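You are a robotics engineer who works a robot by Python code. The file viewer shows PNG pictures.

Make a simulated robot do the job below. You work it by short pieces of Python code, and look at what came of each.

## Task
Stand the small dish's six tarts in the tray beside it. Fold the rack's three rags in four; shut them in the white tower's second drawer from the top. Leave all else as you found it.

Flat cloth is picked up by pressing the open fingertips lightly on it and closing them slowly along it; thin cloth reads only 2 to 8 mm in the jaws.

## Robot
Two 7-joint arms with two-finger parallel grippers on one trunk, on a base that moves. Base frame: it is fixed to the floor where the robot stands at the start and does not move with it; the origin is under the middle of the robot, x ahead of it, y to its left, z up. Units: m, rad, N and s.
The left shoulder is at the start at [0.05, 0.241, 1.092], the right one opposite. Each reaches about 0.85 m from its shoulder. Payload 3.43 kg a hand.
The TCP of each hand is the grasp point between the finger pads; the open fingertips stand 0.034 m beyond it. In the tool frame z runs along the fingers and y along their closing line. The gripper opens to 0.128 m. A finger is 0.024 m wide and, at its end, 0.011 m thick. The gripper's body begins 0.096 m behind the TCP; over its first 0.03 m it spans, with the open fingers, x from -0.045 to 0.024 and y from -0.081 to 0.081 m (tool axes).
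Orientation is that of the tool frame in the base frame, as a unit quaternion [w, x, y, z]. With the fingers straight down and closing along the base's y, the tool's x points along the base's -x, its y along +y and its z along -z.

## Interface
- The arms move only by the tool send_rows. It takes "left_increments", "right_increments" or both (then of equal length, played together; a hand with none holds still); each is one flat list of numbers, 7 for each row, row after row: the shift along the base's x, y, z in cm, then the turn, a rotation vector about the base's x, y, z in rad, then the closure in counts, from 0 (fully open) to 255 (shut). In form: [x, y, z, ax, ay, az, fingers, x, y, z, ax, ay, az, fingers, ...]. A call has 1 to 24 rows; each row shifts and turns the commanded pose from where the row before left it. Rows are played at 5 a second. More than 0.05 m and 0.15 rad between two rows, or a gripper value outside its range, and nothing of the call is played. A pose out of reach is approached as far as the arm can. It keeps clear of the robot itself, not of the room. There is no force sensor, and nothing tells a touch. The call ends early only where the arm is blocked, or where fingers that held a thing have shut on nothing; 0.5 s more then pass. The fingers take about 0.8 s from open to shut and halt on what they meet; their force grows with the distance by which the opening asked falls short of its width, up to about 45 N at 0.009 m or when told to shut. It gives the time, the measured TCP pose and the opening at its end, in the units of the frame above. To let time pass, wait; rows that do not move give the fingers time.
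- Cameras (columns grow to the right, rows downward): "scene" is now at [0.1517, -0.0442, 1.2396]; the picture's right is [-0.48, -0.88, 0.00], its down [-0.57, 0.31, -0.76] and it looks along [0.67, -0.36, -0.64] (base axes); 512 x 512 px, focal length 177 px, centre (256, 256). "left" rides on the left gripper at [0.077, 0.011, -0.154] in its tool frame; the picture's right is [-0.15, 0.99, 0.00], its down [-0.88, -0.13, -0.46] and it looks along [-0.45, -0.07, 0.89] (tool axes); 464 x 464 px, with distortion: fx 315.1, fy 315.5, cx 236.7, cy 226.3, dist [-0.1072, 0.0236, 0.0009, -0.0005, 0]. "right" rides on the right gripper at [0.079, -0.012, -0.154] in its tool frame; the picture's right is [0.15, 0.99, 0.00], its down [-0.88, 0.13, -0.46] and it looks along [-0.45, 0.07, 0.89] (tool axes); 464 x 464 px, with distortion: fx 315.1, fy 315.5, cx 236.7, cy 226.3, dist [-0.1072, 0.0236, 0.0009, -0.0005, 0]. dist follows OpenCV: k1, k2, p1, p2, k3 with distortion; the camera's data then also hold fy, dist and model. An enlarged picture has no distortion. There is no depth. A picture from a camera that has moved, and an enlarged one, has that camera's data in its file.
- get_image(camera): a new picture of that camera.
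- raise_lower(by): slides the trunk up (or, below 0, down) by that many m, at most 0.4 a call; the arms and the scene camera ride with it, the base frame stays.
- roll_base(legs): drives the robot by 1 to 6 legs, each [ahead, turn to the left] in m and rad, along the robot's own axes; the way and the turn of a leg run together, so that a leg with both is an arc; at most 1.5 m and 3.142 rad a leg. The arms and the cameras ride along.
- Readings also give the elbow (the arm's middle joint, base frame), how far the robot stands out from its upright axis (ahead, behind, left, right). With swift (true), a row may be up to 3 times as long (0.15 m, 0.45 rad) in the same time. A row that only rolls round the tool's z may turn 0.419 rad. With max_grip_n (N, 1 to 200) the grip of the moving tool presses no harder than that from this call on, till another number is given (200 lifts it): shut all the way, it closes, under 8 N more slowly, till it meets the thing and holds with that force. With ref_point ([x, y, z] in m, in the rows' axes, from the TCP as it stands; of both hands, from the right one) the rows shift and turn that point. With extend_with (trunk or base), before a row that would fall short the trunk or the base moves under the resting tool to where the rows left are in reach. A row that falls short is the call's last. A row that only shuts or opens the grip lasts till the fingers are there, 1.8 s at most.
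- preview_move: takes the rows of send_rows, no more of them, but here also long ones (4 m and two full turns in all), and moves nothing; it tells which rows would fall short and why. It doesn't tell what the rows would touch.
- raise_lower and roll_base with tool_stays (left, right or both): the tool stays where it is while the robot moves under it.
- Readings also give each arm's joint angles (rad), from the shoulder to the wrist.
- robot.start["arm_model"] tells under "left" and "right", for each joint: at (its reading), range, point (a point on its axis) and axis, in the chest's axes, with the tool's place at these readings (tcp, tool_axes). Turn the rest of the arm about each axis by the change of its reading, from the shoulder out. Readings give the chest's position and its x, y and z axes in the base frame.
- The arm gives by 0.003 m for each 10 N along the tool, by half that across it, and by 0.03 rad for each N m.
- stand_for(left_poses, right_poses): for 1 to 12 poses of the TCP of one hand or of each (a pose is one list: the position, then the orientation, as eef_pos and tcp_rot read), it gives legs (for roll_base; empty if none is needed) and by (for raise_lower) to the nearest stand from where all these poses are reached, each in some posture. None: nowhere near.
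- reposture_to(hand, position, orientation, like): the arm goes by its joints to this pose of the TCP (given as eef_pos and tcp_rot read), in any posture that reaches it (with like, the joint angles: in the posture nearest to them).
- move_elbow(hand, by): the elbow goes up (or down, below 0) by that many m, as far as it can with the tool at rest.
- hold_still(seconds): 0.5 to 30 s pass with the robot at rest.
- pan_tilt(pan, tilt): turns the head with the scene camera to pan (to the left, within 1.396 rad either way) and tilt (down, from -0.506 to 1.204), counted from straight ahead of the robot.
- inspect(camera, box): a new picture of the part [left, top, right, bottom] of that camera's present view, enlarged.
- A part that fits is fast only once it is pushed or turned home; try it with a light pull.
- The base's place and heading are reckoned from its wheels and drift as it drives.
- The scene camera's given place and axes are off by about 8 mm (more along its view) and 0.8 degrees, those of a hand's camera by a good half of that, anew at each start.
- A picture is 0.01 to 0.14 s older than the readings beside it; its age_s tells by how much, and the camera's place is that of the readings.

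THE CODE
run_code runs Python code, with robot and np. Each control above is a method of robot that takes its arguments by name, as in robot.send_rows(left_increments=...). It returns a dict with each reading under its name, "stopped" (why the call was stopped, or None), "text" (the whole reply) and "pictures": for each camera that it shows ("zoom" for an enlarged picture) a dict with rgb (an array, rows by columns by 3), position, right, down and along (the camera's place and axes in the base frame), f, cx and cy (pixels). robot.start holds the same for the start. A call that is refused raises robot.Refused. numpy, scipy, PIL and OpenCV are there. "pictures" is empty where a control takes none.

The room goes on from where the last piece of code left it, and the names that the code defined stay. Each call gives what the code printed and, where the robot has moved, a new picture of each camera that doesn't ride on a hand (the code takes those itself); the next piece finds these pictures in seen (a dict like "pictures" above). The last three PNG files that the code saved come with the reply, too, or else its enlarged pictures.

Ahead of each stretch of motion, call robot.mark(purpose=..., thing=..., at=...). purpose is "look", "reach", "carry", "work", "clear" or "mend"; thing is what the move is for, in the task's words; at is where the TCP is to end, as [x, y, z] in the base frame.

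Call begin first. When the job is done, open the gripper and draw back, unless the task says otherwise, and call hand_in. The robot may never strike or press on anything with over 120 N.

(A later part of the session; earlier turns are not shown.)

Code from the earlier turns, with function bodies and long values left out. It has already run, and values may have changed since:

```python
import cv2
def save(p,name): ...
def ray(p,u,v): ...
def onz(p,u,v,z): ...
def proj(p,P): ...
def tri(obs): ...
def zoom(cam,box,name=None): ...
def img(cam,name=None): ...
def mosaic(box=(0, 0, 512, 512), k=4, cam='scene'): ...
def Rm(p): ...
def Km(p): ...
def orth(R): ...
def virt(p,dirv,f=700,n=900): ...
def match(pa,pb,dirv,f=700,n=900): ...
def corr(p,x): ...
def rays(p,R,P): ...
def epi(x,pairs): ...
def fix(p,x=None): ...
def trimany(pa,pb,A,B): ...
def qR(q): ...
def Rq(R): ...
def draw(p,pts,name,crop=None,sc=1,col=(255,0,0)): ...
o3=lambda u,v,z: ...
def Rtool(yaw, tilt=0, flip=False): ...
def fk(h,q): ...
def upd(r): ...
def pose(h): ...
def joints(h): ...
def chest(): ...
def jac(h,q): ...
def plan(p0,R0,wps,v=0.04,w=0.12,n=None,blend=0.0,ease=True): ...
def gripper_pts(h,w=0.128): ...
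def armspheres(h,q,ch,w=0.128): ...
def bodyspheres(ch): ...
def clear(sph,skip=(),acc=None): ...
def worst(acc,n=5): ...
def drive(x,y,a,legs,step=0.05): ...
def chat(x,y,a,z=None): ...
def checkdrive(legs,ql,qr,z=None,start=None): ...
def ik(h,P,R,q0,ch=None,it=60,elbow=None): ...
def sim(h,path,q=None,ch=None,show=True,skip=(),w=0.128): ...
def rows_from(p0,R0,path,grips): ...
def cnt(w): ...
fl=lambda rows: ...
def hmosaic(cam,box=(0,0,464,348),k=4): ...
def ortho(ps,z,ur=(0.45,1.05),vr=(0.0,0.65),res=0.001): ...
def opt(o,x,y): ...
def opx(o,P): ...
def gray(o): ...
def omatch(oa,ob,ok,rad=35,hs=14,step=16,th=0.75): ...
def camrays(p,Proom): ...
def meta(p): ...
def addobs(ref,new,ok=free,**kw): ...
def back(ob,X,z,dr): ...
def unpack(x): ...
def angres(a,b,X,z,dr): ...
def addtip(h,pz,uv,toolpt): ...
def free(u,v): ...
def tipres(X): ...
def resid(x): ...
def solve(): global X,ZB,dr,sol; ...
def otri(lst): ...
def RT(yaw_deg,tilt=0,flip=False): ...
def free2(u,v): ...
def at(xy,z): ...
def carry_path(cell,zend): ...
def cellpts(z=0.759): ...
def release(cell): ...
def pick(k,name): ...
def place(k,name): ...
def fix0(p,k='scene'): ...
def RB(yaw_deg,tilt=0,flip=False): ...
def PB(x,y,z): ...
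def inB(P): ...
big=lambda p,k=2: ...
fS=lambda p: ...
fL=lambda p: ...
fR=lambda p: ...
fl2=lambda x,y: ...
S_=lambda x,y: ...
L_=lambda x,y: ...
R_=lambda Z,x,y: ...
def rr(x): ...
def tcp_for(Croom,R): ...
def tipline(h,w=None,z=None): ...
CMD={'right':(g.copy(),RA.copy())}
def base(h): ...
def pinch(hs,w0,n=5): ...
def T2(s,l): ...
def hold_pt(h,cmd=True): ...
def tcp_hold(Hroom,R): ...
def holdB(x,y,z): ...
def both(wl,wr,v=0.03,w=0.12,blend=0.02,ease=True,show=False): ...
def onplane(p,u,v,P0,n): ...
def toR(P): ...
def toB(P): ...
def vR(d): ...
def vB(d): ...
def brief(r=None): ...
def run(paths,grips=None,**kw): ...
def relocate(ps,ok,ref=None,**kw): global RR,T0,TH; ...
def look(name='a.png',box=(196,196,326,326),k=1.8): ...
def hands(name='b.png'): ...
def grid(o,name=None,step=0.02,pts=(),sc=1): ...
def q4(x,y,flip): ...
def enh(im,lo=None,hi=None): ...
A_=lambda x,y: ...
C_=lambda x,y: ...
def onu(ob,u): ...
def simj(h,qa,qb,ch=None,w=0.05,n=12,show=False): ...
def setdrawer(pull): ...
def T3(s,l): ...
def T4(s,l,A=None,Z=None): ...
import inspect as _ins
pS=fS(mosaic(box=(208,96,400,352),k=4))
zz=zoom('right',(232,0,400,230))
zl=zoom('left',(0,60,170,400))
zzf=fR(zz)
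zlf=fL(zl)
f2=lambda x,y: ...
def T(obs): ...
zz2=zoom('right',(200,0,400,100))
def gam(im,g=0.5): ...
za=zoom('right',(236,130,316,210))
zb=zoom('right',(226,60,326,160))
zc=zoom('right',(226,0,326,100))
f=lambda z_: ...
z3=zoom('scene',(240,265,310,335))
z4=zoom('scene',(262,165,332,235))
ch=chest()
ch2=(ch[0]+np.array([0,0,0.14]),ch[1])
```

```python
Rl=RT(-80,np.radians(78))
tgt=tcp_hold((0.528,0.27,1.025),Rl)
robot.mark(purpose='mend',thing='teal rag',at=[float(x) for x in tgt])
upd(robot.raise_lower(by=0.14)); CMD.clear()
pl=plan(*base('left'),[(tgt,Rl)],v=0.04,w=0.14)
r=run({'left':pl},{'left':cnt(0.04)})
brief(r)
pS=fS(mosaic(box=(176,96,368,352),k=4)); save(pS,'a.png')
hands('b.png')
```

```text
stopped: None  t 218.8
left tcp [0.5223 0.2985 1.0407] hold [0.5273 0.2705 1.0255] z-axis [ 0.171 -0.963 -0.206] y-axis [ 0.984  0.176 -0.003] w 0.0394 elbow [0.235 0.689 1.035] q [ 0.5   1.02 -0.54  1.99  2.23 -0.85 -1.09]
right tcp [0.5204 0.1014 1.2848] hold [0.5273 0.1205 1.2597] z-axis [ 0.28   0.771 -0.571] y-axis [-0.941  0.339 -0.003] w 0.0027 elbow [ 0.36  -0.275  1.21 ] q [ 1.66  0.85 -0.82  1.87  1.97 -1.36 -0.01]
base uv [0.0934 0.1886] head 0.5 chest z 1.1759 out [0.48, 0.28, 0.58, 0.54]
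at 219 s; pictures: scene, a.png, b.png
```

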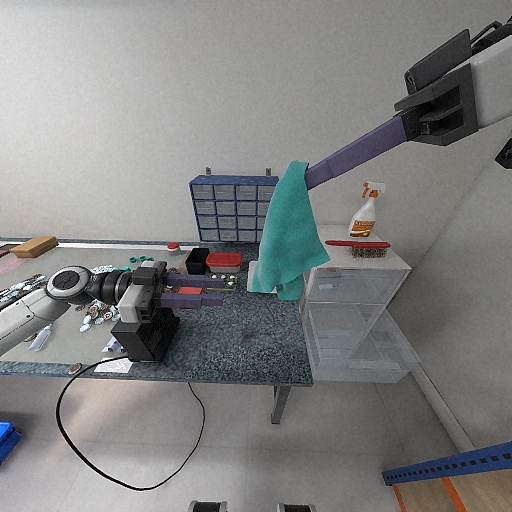

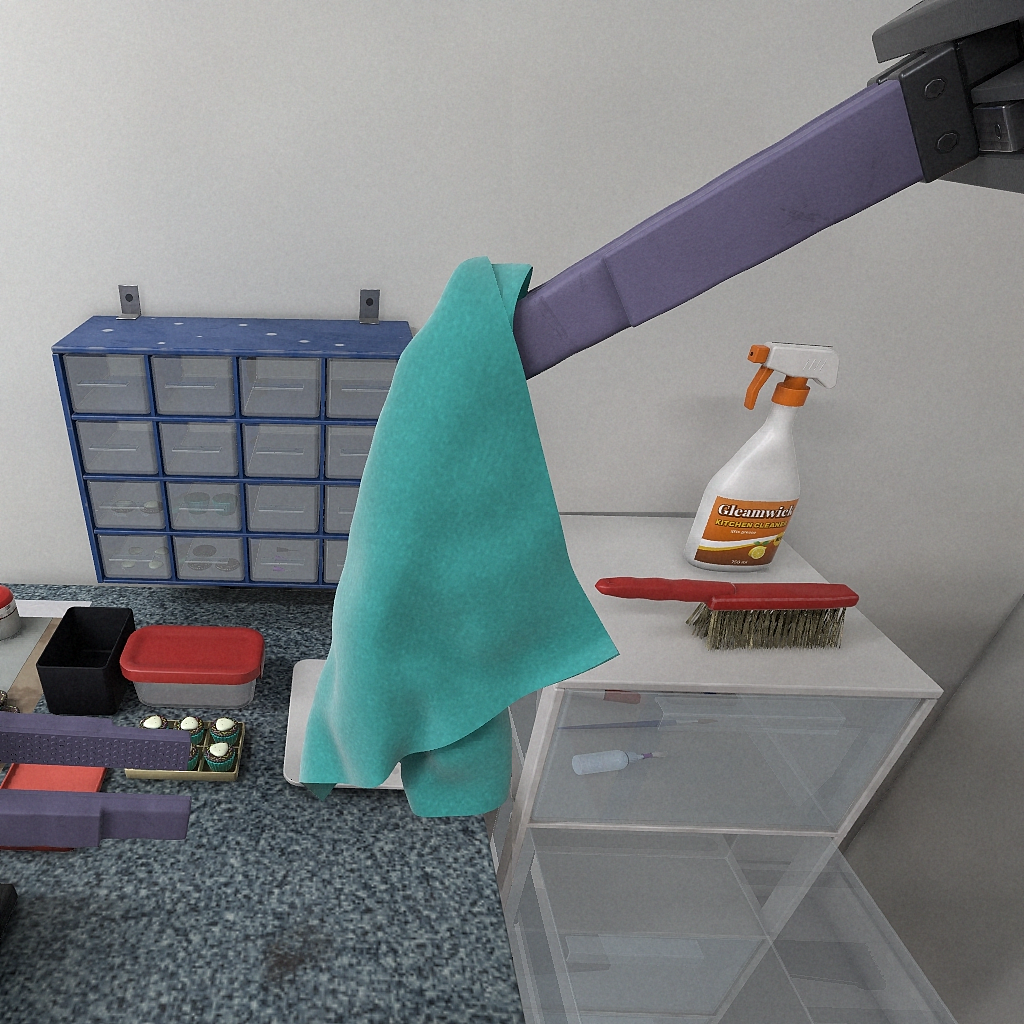

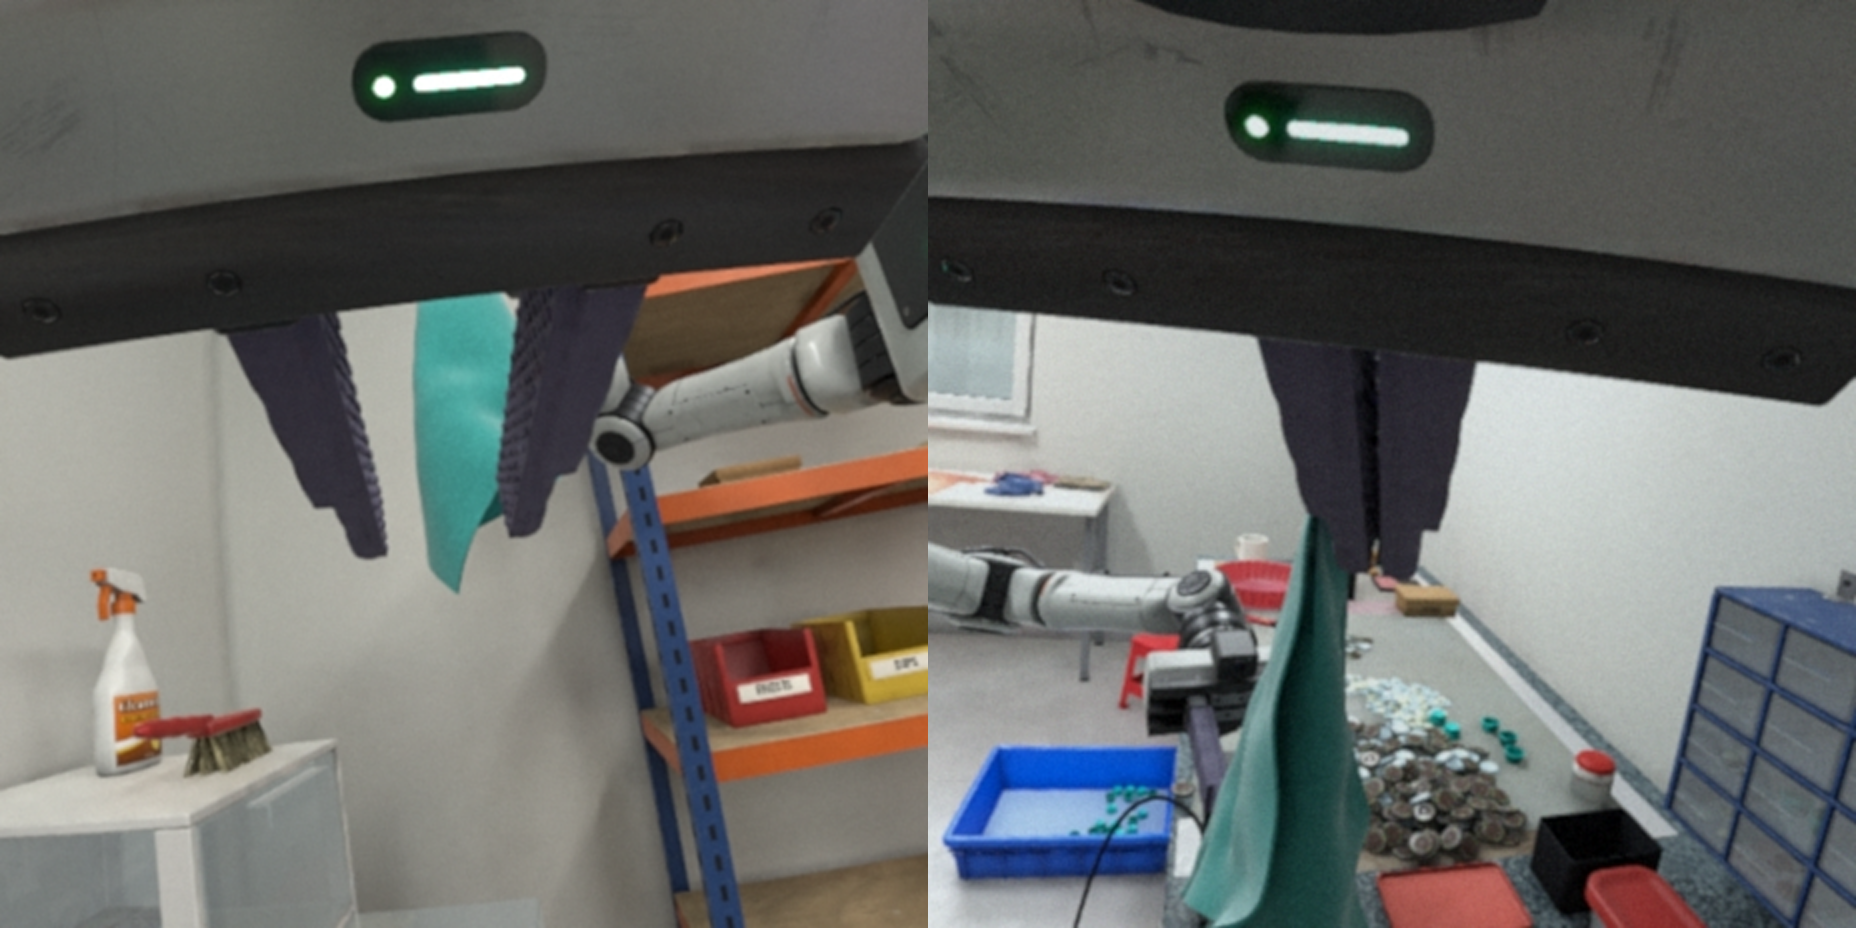

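```python
zl=fL(zoom('left',(170,150,300,280))); zs=fS(zoom('scene',(236,255,316,335)))
a_=np.ascontiguousarray(cv2.resize(zl['rgb'],(928,928),interpolation=cv2.INTER_CUBIC)[::-1,::-1]); b_=cv2.resize(zs['rgb'],(928,928),interpolation=cv2.INTER_CUBIC)
save(np.hstack([b_,a_]),'a.png'); print(zs['rgb'].shape,zl['rgb'].shape)
def T2(s,l,zs_=None,zl_=None):
    zs_=zs if zs_ is None else zs_; zl_=zl if zl_ is None else zl_
    ks=zs_['rgb'].shape[0]/928; kl=zl_['rgb'].shape[0]/928
    return T([(zs_,(s[0]+.5)*ks-.5,(s[1]+.5)*ks-.5),(zl_,(927-(l[0]-928)+.5)*kl-.5,(927-l[1]+.5)*kl-.5)])
```

```text
(512, 512, 3) (464, 464, 3)
at 219 s; pictures: a.png
```

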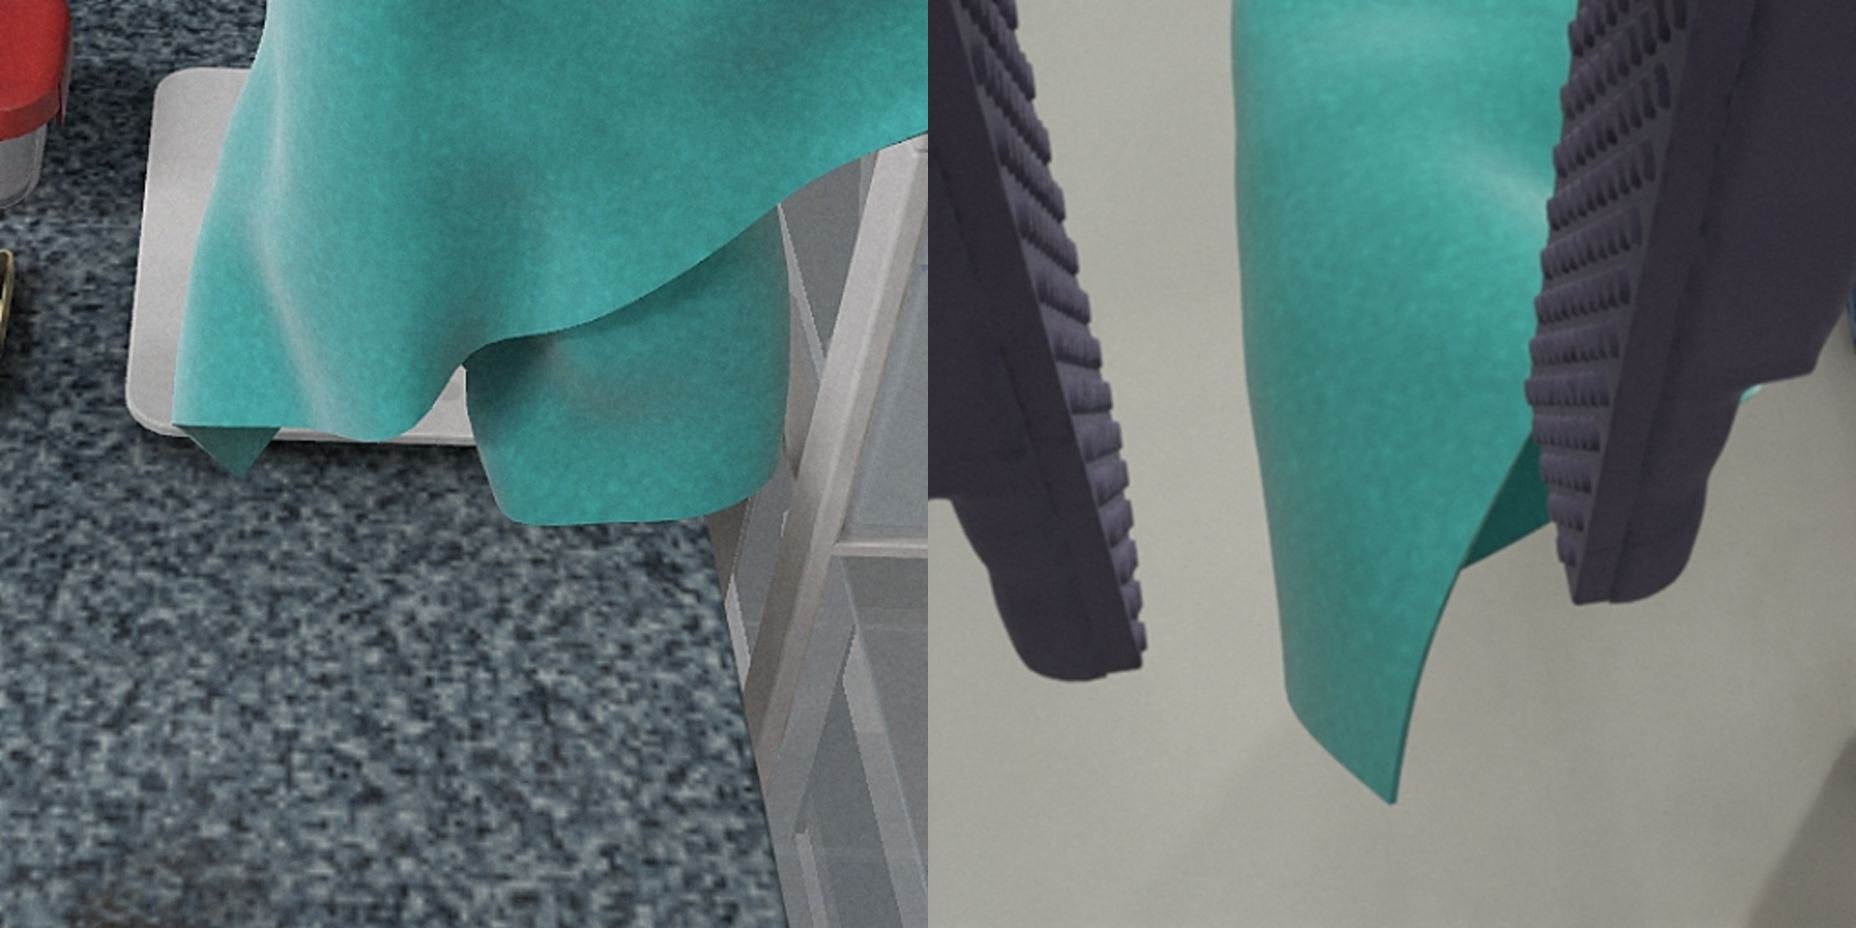

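```python
for s in [(173,426),(238,480)]:
    for l in [(1393,802),(1290,700)]:
        print(s,l,T2(s,l))
print(T2((370,442),(1530,435)),T2((600,523),(1500,550)),T2((520,523),(1470,568)))
```

```text
(173, 426) (1393, 802) (array([0.54 , 0.202, 1.015]), array([0.0054, 0.0054]))
(173, 426) (1290, 700) (array([0.544, 0.203, 1.023]), array([0.0033, 0.0033]))
(238, 480) (1393, 802) (array([0.537, 0.189, 1.011]), array([0.0007, 0.0007]))
(238, 480) (1290, 700) (array([0.542, 0.191, 1.02 ]), array([0.0098, 0.0098]))
(array([0.511, 0.166, 1.058]), array([0.0044, 0.0044])) (array([0.514, 0.124, 1.045]), array([0.0118, 0.0118])) (array([0.518, 0.138, 1.041]), array([0.0121, 0.0121]))
at 219 s; pictures: none, as the robot has not moved
```

```python
def tcp_pad(Croom,R,d=0.022): return toB(np.array(Croom,float))-R@np.array([0,0,d])
for yaw,tilt in [(-55,105),(-60,112)]:
    Rl=RT(yaw,np.radians(tilt))
    g=tcp_pad((0.538,0.191,1.024),Rl)
    pre=g-Rl[:,2]*0.045
    pl=plan(*base('left'),[(pre,Rl),(g,Rl)],v=0.02,w=0.12,blend=0.02)
    print(yaw,tilt,len(pl)); sim('left',pl,show=False,w=0.04)
    print(np.round([toR(p) for p,R in pl],3))
```

```text
-55 105 9
left err 0.0 q [ 0.01  0.52 -0.51  2.1   2.16 -0.27 -1.62] elb [0.161 0.575 0.903] [('heater', 'l.cam', 0.03), ('heater', 'l.wrist', 0.066), ('heater', 'l.fore', 0.073), ('heater', 'l.body', 0.101), ('bench', 'l.cam', 0.12)]
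[[0.521 0.293 1.037]
 [0.517 0.284 1.032]
 [0.513 0.275 1.026]
 [0.51  0.265 1.02 ]
 [0.506 0.256 1.014]
 [0.503 0.246 1.009]
 [0.511 0.23  1.011]
 [0.521 0.216 1.016]
 [0.526 0.208 1.018]]
-60 112 9
left err 0.0 q [-0.01  0.38 -0.41  1.96  2.33 -0.55 -1.82] elb [0.155 0.537 0.885] [('heater', 'l.cam', 0.024), ('heater', 'l.wrist', 0.035), ('heater', 'l.fore', 0.042), ('bench', 'l.cam', 0.095), ('heater', 'l.body', 0.097)]
[[0.522 0.294 1.037]
 [0.519 0.285 1.03 ]
 [0.516 0.276 1.023]
 [0.514 0.267 1.016]
 [0.511 0.258 1.009]
 [0.508 0.248 1.002]
 [0.514 0.232 1.005]
 [0.523 0.216 1.012]
 [0.528 0.209 1.016]]
at 219 s; pictures: none, as the robot has not moved
```

```python
Rl=RT(-55,np.radians(105))
g=tcp_pad((0.538,0.191,1.024),Rl); pre=g-Rl[:,2]*0.04
pl=plan(*base('left'),[(pre,Rl),(g,Rl)],v=0.02,w=0.11,blend=0.02)
robot.mark(purpose='mend',thing='teal rag corner',at=[float(x) for x in g])
r=run({'left':pl}); brief(r)
def pair(sbox,h='left',hbox=(150,130,320,300),name='a.png'):
    global zs,zl
    zs=fS(zoom('scene',sbox)); zl=(fL if h=='left' else fR)(zoom(h,hbox))
    a_=np.ascontiguousarray(cv2.resize(zl['rgb'],(928,928),interpolation=cv2.INTER_CUBIC)[::-1,::-1]); b_=cv2.resize(zs['rgb'],(928,928),interpolation=cv2.INTER_CUBIC)
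    save(np.hstack([b_,a_]),name)
pair((220,255,300,335))
```

```text
stopped: None  t 221.1
left tcp [0.5257 0.2083 1.0188] hold [0.5443 0.1819 1.0182] z-axis [ 0.556 -0.789  0.261] y-axis [0.817 0.576 0.001] w 0.0394 elbow [0.161 0.576 0.903] q [ 0.02  0.53 -0.52  2.11  2.16 -0.26 -1.62]
right tcp [0.5204 0.1013 1.2847] hold [0.5274 0.1203 1.2596] z-axis [ 0.28   0.771 -0.571] y-axis [-0.941  0.339 -0.003] w 0.0027 elbow [ 0.36  -0.275  1.21 ] q [ 1.67  0.85 -0.82  1.87  1.97 -1.36 -0.01]
base uv [0.0934 0.1886] head 0.5 chest z 1.1751 out [0.48, 0.28, 0.46, 0.54]
at 221 s; pictures: scene, a.png
```

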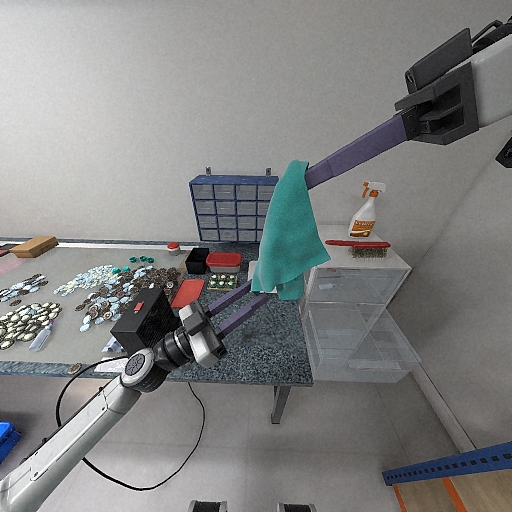

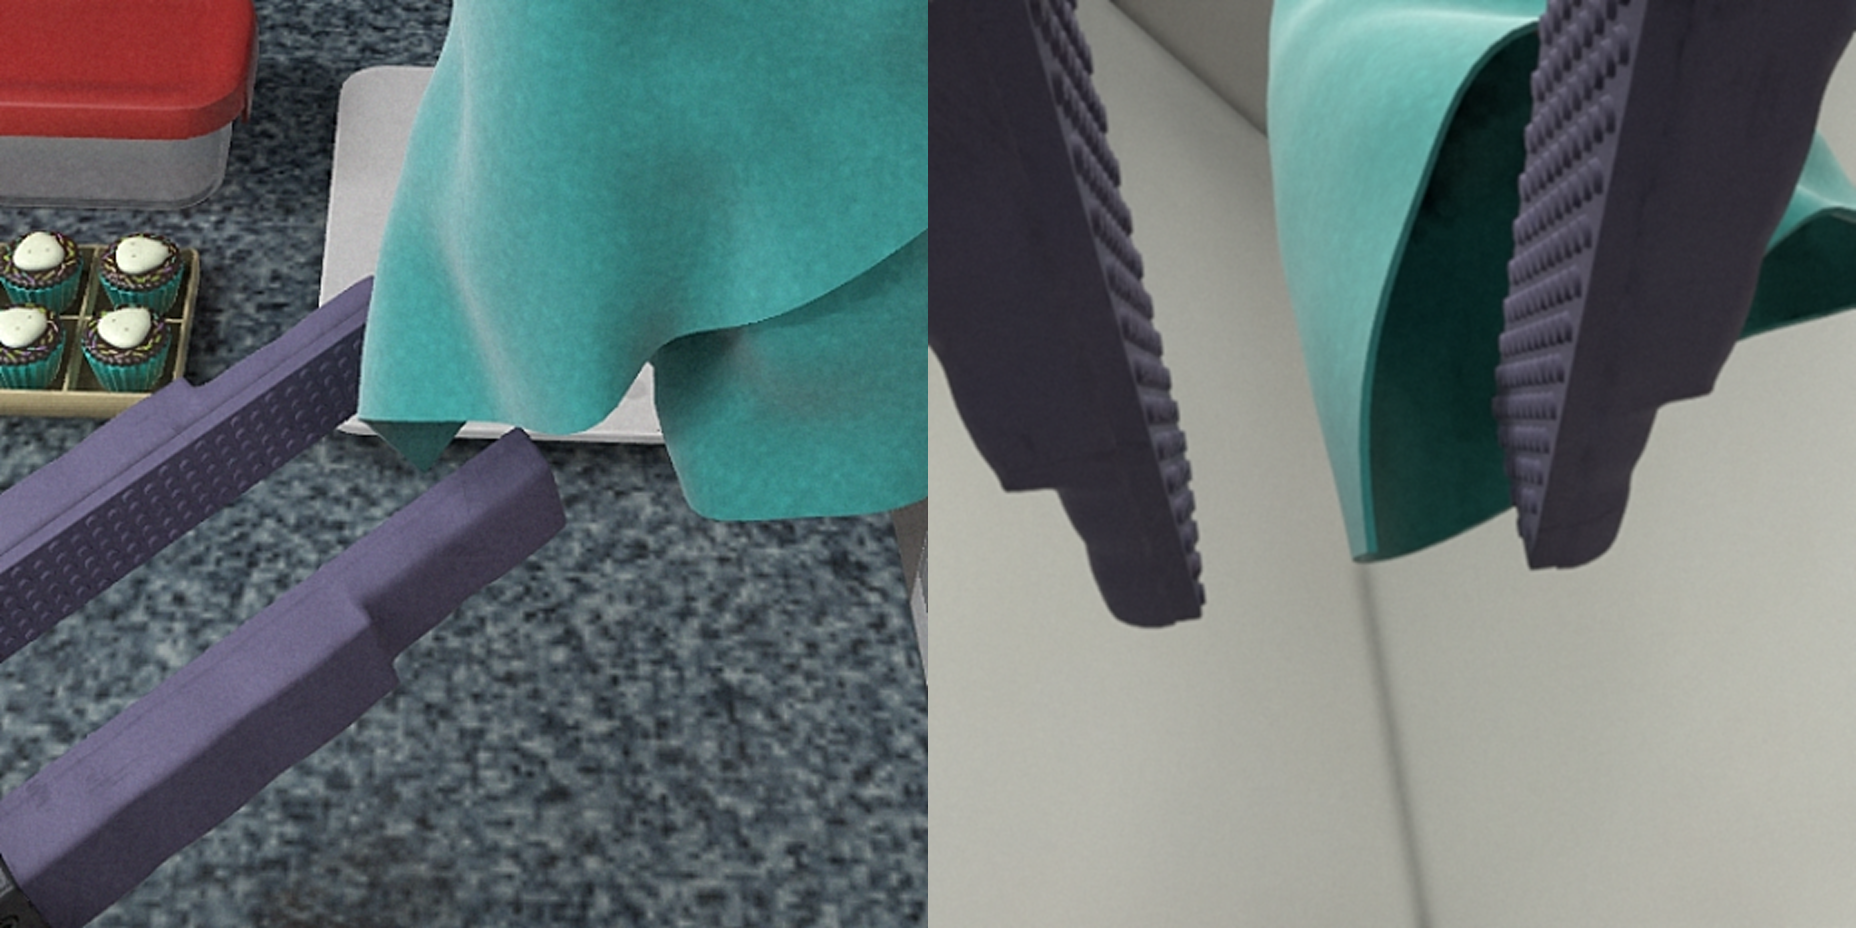

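```python
print(T2((425,472),(1362,560)))
p0,R0=base('left')
g2=p0+R0[:,2]*0.003+np.array([0,0,0.003])
r=run({'left':[(g2,R0),(g2,R0)]},{'left':[cnt(0.03),255]},max_grip_n=15); brief(r)
pair((220,255,300,335))
```

```text
(array([0.539, 0.19 , 1.011]), array([0.0009, 0.0009]))
stopped: None  t 224.3
left tcp [0.5273 0.2061 1.0232] hold [0.5459 0.1797 1.0226] z-axis [ 0.556 -0.789  0.261] y-axis [0.817 0.576 0.001] w 0.002 elbow [0.167 0.579 0.905] q [ 0.04  0.54 -0.54  2.11  2.15 -0.23 -1.6 ]
right tcp [0.5204 0.1014 1.2849] hold [0.5273 0.1205 1.2598] z-axis [ 0.281  0.771 -0.571] y-axis [-0.94   0.341 -0.002] w 0.0027 elbow [ 0.361 -0.274  1.21 ] q [ 1.67  0.85 -0.82  1.87  1.97 -1.36 -0.01]
base uv [0.0934 0.1886] head 0.5 chest z 1.1752 out [0.46, 0.28, 0.46, 0.54]
at 224 s; pictures: scene, a.png
```

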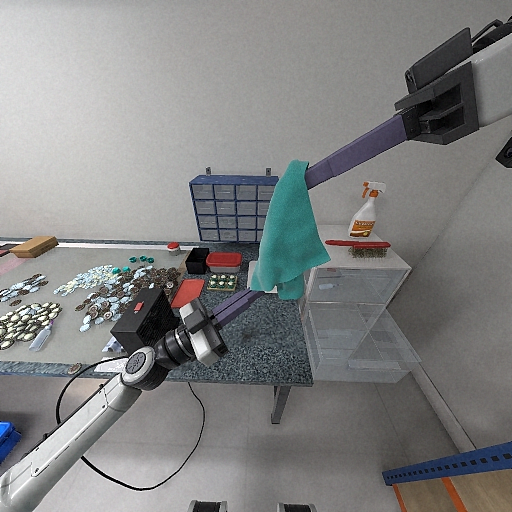

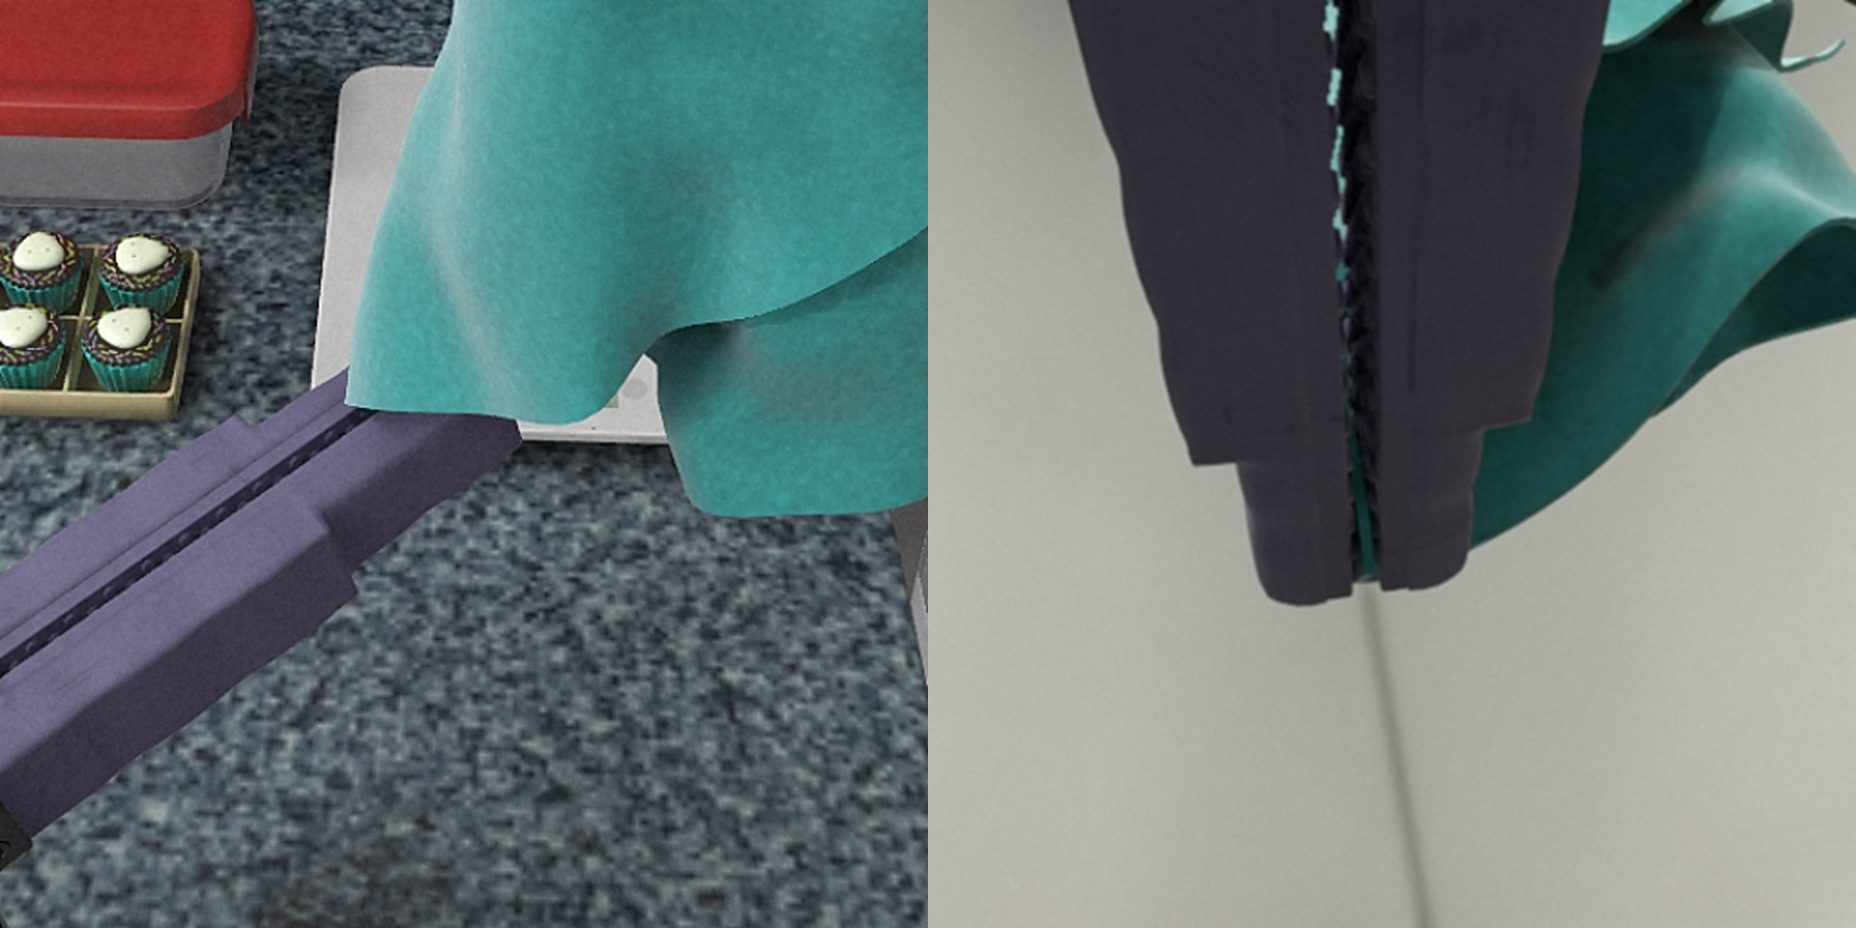

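```python
Rl=RT(-70,np.radians(35)); Rr=RT(75,np.radians(62))
wl=[((0.545,0.27,1.08),RT(-62,np.radians(70))),((0.545,0.30,1.18),Rl)]
wr=[((0.535,0.10,1.22),RT(72,np.radians(58))),((0.54,0.07,1.16),Rr)]
res=both(wl,wr,v=0.03,w=0.13,blend=0.04)
print(type(res),len(res))
```

```text
rows 11 span 0.2093 0.239
left err 0.0 q [ 2.76  0.66 -2.44  1.75  2.77 -1.02 -0.69] elb [0.248 0.608 1.404] [('heater', 'l.cam', 0.086), ('heater', 'l.wrist', 0.087), ('heater', 'l.fore', 0.094), ('heater', 'l.body', 0.143), ('bench', 'l.cam', 0.147)]
right err 0.0 q [ 1.21  1.12 -0.72  1.98  2.12 -1.13 -0.47] elb [ 0.289 -0.326  1.138] [('shelf', 'r.fore', 0.041), ('shelf', 'r.upper', 0.041), ('post', 'r.fore', 0.043), ('post', 'r.upper', 0.043), ('shelfup', 'r.fore', 0.225)]
<class 'dict'> 2
at 224 s; pictures: none, as the robot has not moved
```

```python
Rl=RT(-70,np.radians(38)); Rr=RT(72,np.radians(60))
wl=[((0.535,0.255,1.045),RT(-76,np.radians(85))),((0.535,0.31,1.11),RT(-74,np.radians(58))),((0.535,0.34,1.18),Rl)]
wr=[((0.53,0.12,1.245),RT(70,np.radians(56))),((0.53,0.12,1.215),RT(71,np.radians(58))),((0.535,0.11,1.17),Rr)]
res=both(wl,wr,v=0.03,w=0.13,blend=0.03)
sim('left',res['left'])
def prev(paths):
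    kw={h+'_increments':fl(rows_from(*base(h),p,[255]*len(p))) for h,p in paths.items()}
    print(robot.preview_move(**kw)['text'][:900])
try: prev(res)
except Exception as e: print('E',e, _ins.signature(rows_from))
```

```text
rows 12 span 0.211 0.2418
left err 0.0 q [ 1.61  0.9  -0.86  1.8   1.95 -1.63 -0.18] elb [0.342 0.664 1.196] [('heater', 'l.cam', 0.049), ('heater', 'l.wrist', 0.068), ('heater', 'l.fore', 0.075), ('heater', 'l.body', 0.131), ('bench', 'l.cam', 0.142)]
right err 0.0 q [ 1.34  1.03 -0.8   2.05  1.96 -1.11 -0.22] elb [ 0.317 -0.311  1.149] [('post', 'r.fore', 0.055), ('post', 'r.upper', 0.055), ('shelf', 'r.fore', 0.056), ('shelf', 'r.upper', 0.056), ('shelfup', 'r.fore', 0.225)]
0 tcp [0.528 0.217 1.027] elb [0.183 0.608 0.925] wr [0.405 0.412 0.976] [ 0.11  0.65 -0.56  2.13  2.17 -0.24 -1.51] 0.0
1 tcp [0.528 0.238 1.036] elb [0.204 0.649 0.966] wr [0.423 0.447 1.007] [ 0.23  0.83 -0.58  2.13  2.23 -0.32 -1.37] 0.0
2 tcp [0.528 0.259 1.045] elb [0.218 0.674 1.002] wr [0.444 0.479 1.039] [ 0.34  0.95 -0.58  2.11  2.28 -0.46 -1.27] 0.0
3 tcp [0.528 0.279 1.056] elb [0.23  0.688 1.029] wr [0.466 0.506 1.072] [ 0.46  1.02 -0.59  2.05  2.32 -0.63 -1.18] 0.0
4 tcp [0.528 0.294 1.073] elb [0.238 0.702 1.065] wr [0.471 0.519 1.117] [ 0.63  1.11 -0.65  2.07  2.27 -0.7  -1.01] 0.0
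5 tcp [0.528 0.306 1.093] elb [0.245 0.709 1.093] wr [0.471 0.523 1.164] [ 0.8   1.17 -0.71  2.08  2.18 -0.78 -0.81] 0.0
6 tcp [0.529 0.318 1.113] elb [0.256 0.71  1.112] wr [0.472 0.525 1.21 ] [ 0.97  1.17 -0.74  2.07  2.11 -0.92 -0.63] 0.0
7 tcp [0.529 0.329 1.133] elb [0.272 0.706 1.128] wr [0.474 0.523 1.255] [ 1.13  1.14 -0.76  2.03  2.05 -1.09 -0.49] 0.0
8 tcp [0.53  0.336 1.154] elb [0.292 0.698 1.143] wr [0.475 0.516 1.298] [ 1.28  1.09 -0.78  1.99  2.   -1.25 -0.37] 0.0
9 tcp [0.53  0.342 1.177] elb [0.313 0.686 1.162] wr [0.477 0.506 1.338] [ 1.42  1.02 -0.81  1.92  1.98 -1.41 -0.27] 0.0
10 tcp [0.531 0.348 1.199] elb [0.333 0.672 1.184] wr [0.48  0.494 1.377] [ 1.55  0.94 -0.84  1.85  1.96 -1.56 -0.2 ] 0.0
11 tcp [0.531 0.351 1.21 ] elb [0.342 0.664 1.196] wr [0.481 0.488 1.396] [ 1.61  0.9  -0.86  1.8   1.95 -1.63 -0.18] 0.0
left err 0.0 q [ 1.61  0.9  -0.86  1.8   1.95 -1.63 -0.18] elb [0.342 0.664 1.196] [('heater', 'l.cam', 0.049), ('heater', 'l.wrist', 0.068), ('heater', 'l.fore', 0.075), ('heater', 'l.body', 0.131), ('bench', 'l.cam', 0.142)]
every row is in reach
at 224 s; pictures: scene
```

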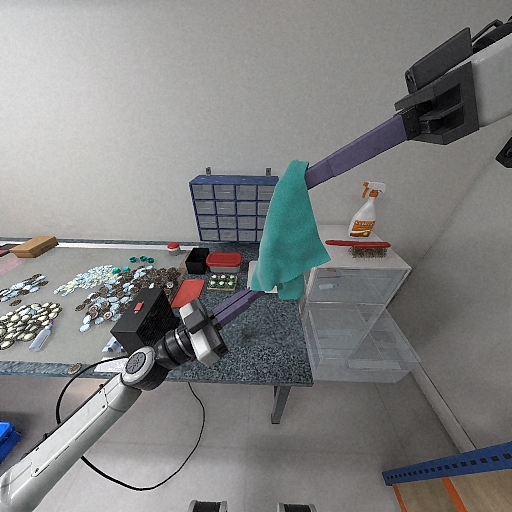

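```python
robot.mark(purpose='mend',thing='teal rag',at=[float(x) for x in res['left'][-1][0]])
r=run(res); brief(r)
pS=fS(mosaic(box=(128,128,384,384),k=4)); save(pS,'a.png')
hands('b.png')
```

```text
left off by mm [-0.5 -0.4  1.3]
stopped: None  t 227.1
left tcp [0.5304 0.3509 1.2113] hold [0.5345 0.3396 1.1813] z-axis [ 0.212 -0.579 -0.787] y-axis [0.939 0.344 0.   ] w 0.002 elbow [0.344 0.662 1.194] q [ 1.59  0.89 -0.83  1.8   1.94 -1.65 -0.17]
right tcp [0.5276 0.0882 1.1935] hold [0.5345 0.1093 1.1702] z-axis [ 0.271  0.822 -0.502] y-axis [-0.95   0.314  0.   ] w 0.0027 elbow [ 0.317 -0.31   1.148] q [ 1.32  1.03 -0.78  2.05  1.95 -1.11 -0.21]
base uv [0.0934 0.1886] head 0.5 chest z 1.1764 out [0.49, 0.28, 0.55, 0.57]
at 228 s; pictures: scene, a.png, b.png
```

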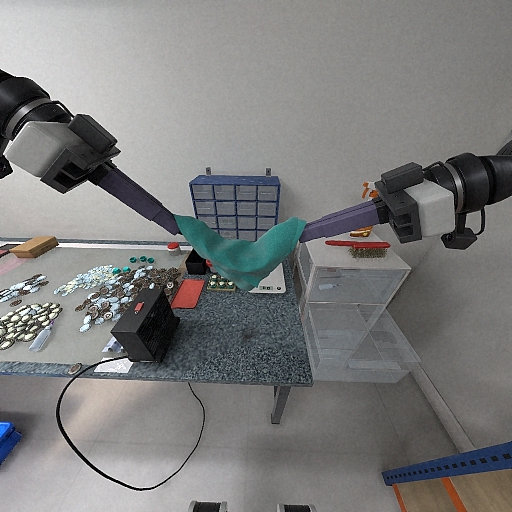

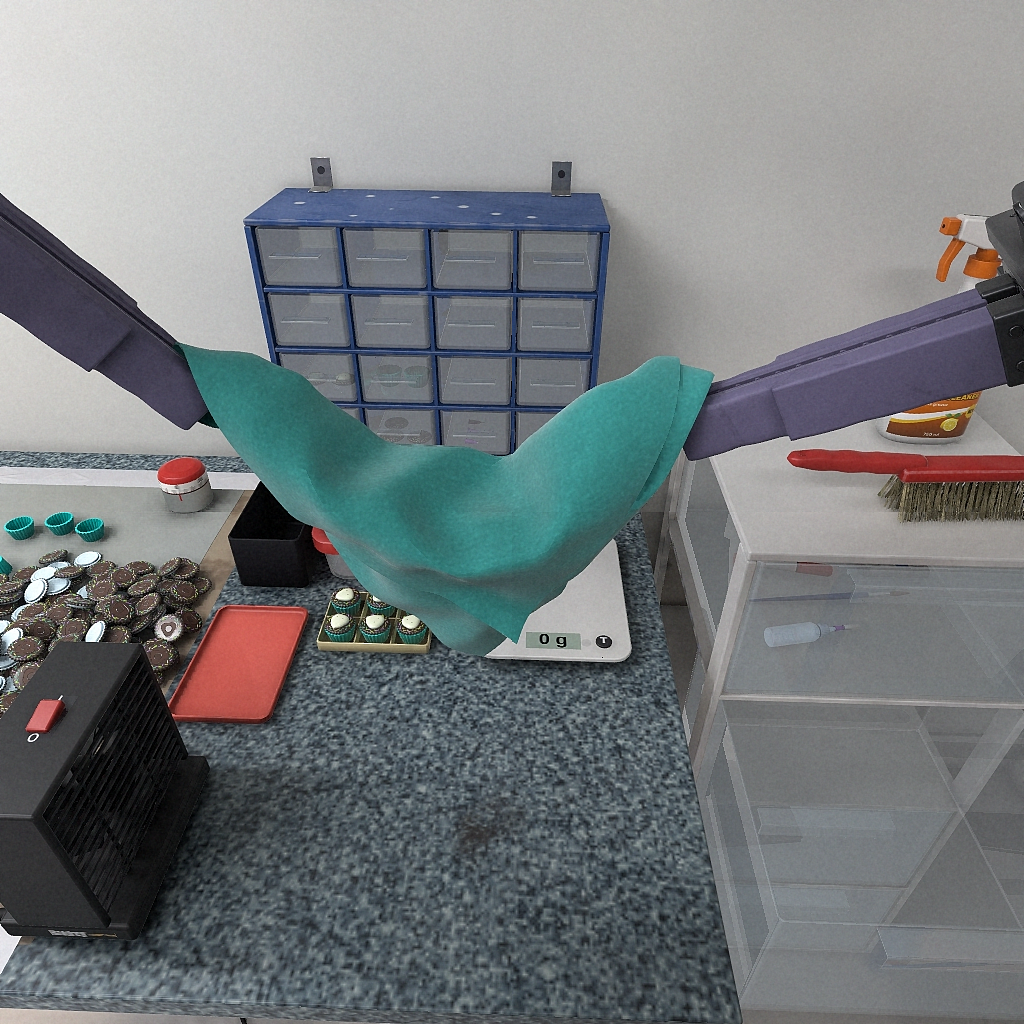

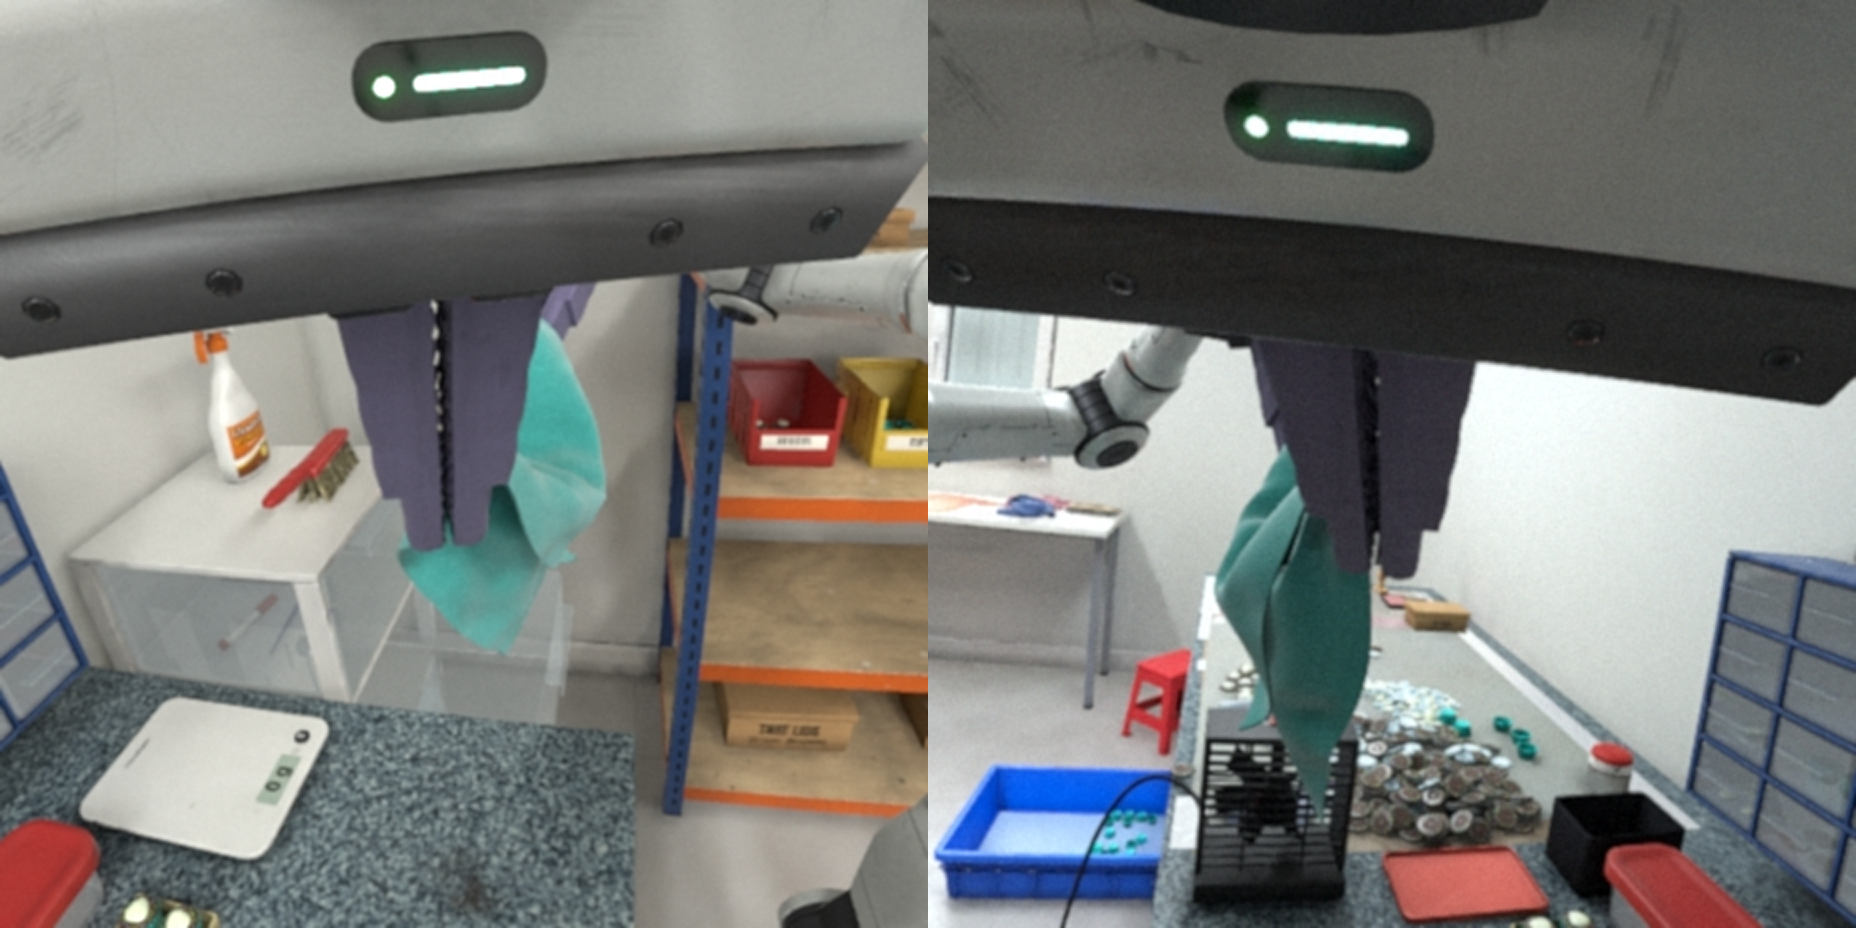

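```python
Rr=RT(78,np.radians(80))
wl=[((0.54,0.325,1.19),RT(-70,np.radians(34))),((0.54,0.32,1.19),RT(-70,np.radians(32)))]
wr=[((0.535,0.15,1.08),RT(75,np.radians(70))),((0.53,0.175,1.02),Rr)]
res=both(wl,wr,v=0.03,w=0.13,blend=0.03)
p1,R1=res['right'][-1]
back=plan(p1,R1,[(tcp_hold((0.525,0.135,1.0),Rr),Rr)],v=0.02)
n=len(res['right'])
pr=res['right']+[(p1,R1)]*2+back
sim('right',pr,show=False,w=0.04)
robot.mark(purpose='mend',thing='teal rag',at=[float(x) for x in pr[-1][0]])
r=run({'left':res['left'],'right':pr},{'right':[255]*(n-1)+[cnt(0.04)]*(3+len(back))}); brief(r)
upd(robot.hold_still(seconds=0.8))
pS=fS(mosaic(box=(128,160,320,352),k=4)); save(pS,'a.png')
hands('b.png')
```

```text
rows 7 span 0.2082 0.224
left err 0.0 q [ 1.69  0.75 -0.9   1.71  1.9  -1.74 -0.11] elb [0.372 0.631 1.218] [('heater', 'l.fore', 0.272), ('heater', 'l.upper', 0.272), ('heater', 'l.finger', 0.298), ('heater', 'l.cam', 0.348), ('heater', 'l.body', 0.359)]
right err 0.0 q [ 0.63  0.95 -0.78  2.07  2.06 -0.6  -0.95] elb [ 0.271 -0.296  1.029] [('post', 'r.fore', 0.052), ('post', 'r.upper', 0.052), ('shelf', 'r.fore', 0.052), ('shelf', 'r.upper', 0.052), ('shelflow', 'r.fore', 0.205)]
right err 0.0 q [ 0.47  1.02 -0.66  2.04  2.22 -0.68 -1.15] elb [ 0.239 -0.311  1.03 ] [('post', 'r.fore', 0.052), ('post', 'r.upper', 0.052), ('shelf', 'r.fore', 0.052), ('shelf', 'r.upper', 0.052), ('shelflow', 'r.fore', 0.199)]
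stopped: None  t 230.7
left tcp [0.5364 0.3282 1.2219] hold [0.5394 0.3199 1.1909] z-axis [ 0.184 -0.498 -0.847] y-axis [0.938 0.345 0.001] w 0.002 elbow [0.372 0.631 1.218] q [ 1.69  0.75 -0.89  1.71  1.9  -1.74 -0.1 ]
right tcp [0.5189 0.1067 1.0142] hold [0.5249 0.1351 0.9999] z-axis [ 0.207  0.963 -0.175] y-axis [-0.978  0.211  0.003] w 0.0398 elbow [ 0.24  -0.312  1.032] q [ 0.48  1.03 -0.66  2.04  2.22 -0.67 -1.15]
base uv [0.0934 0.1886] head 0.5 chest z 1.1766 out [0.5, 0.28, 0.52, 0.57]
at 232 s; pictures: scene, a.png, b.png
```

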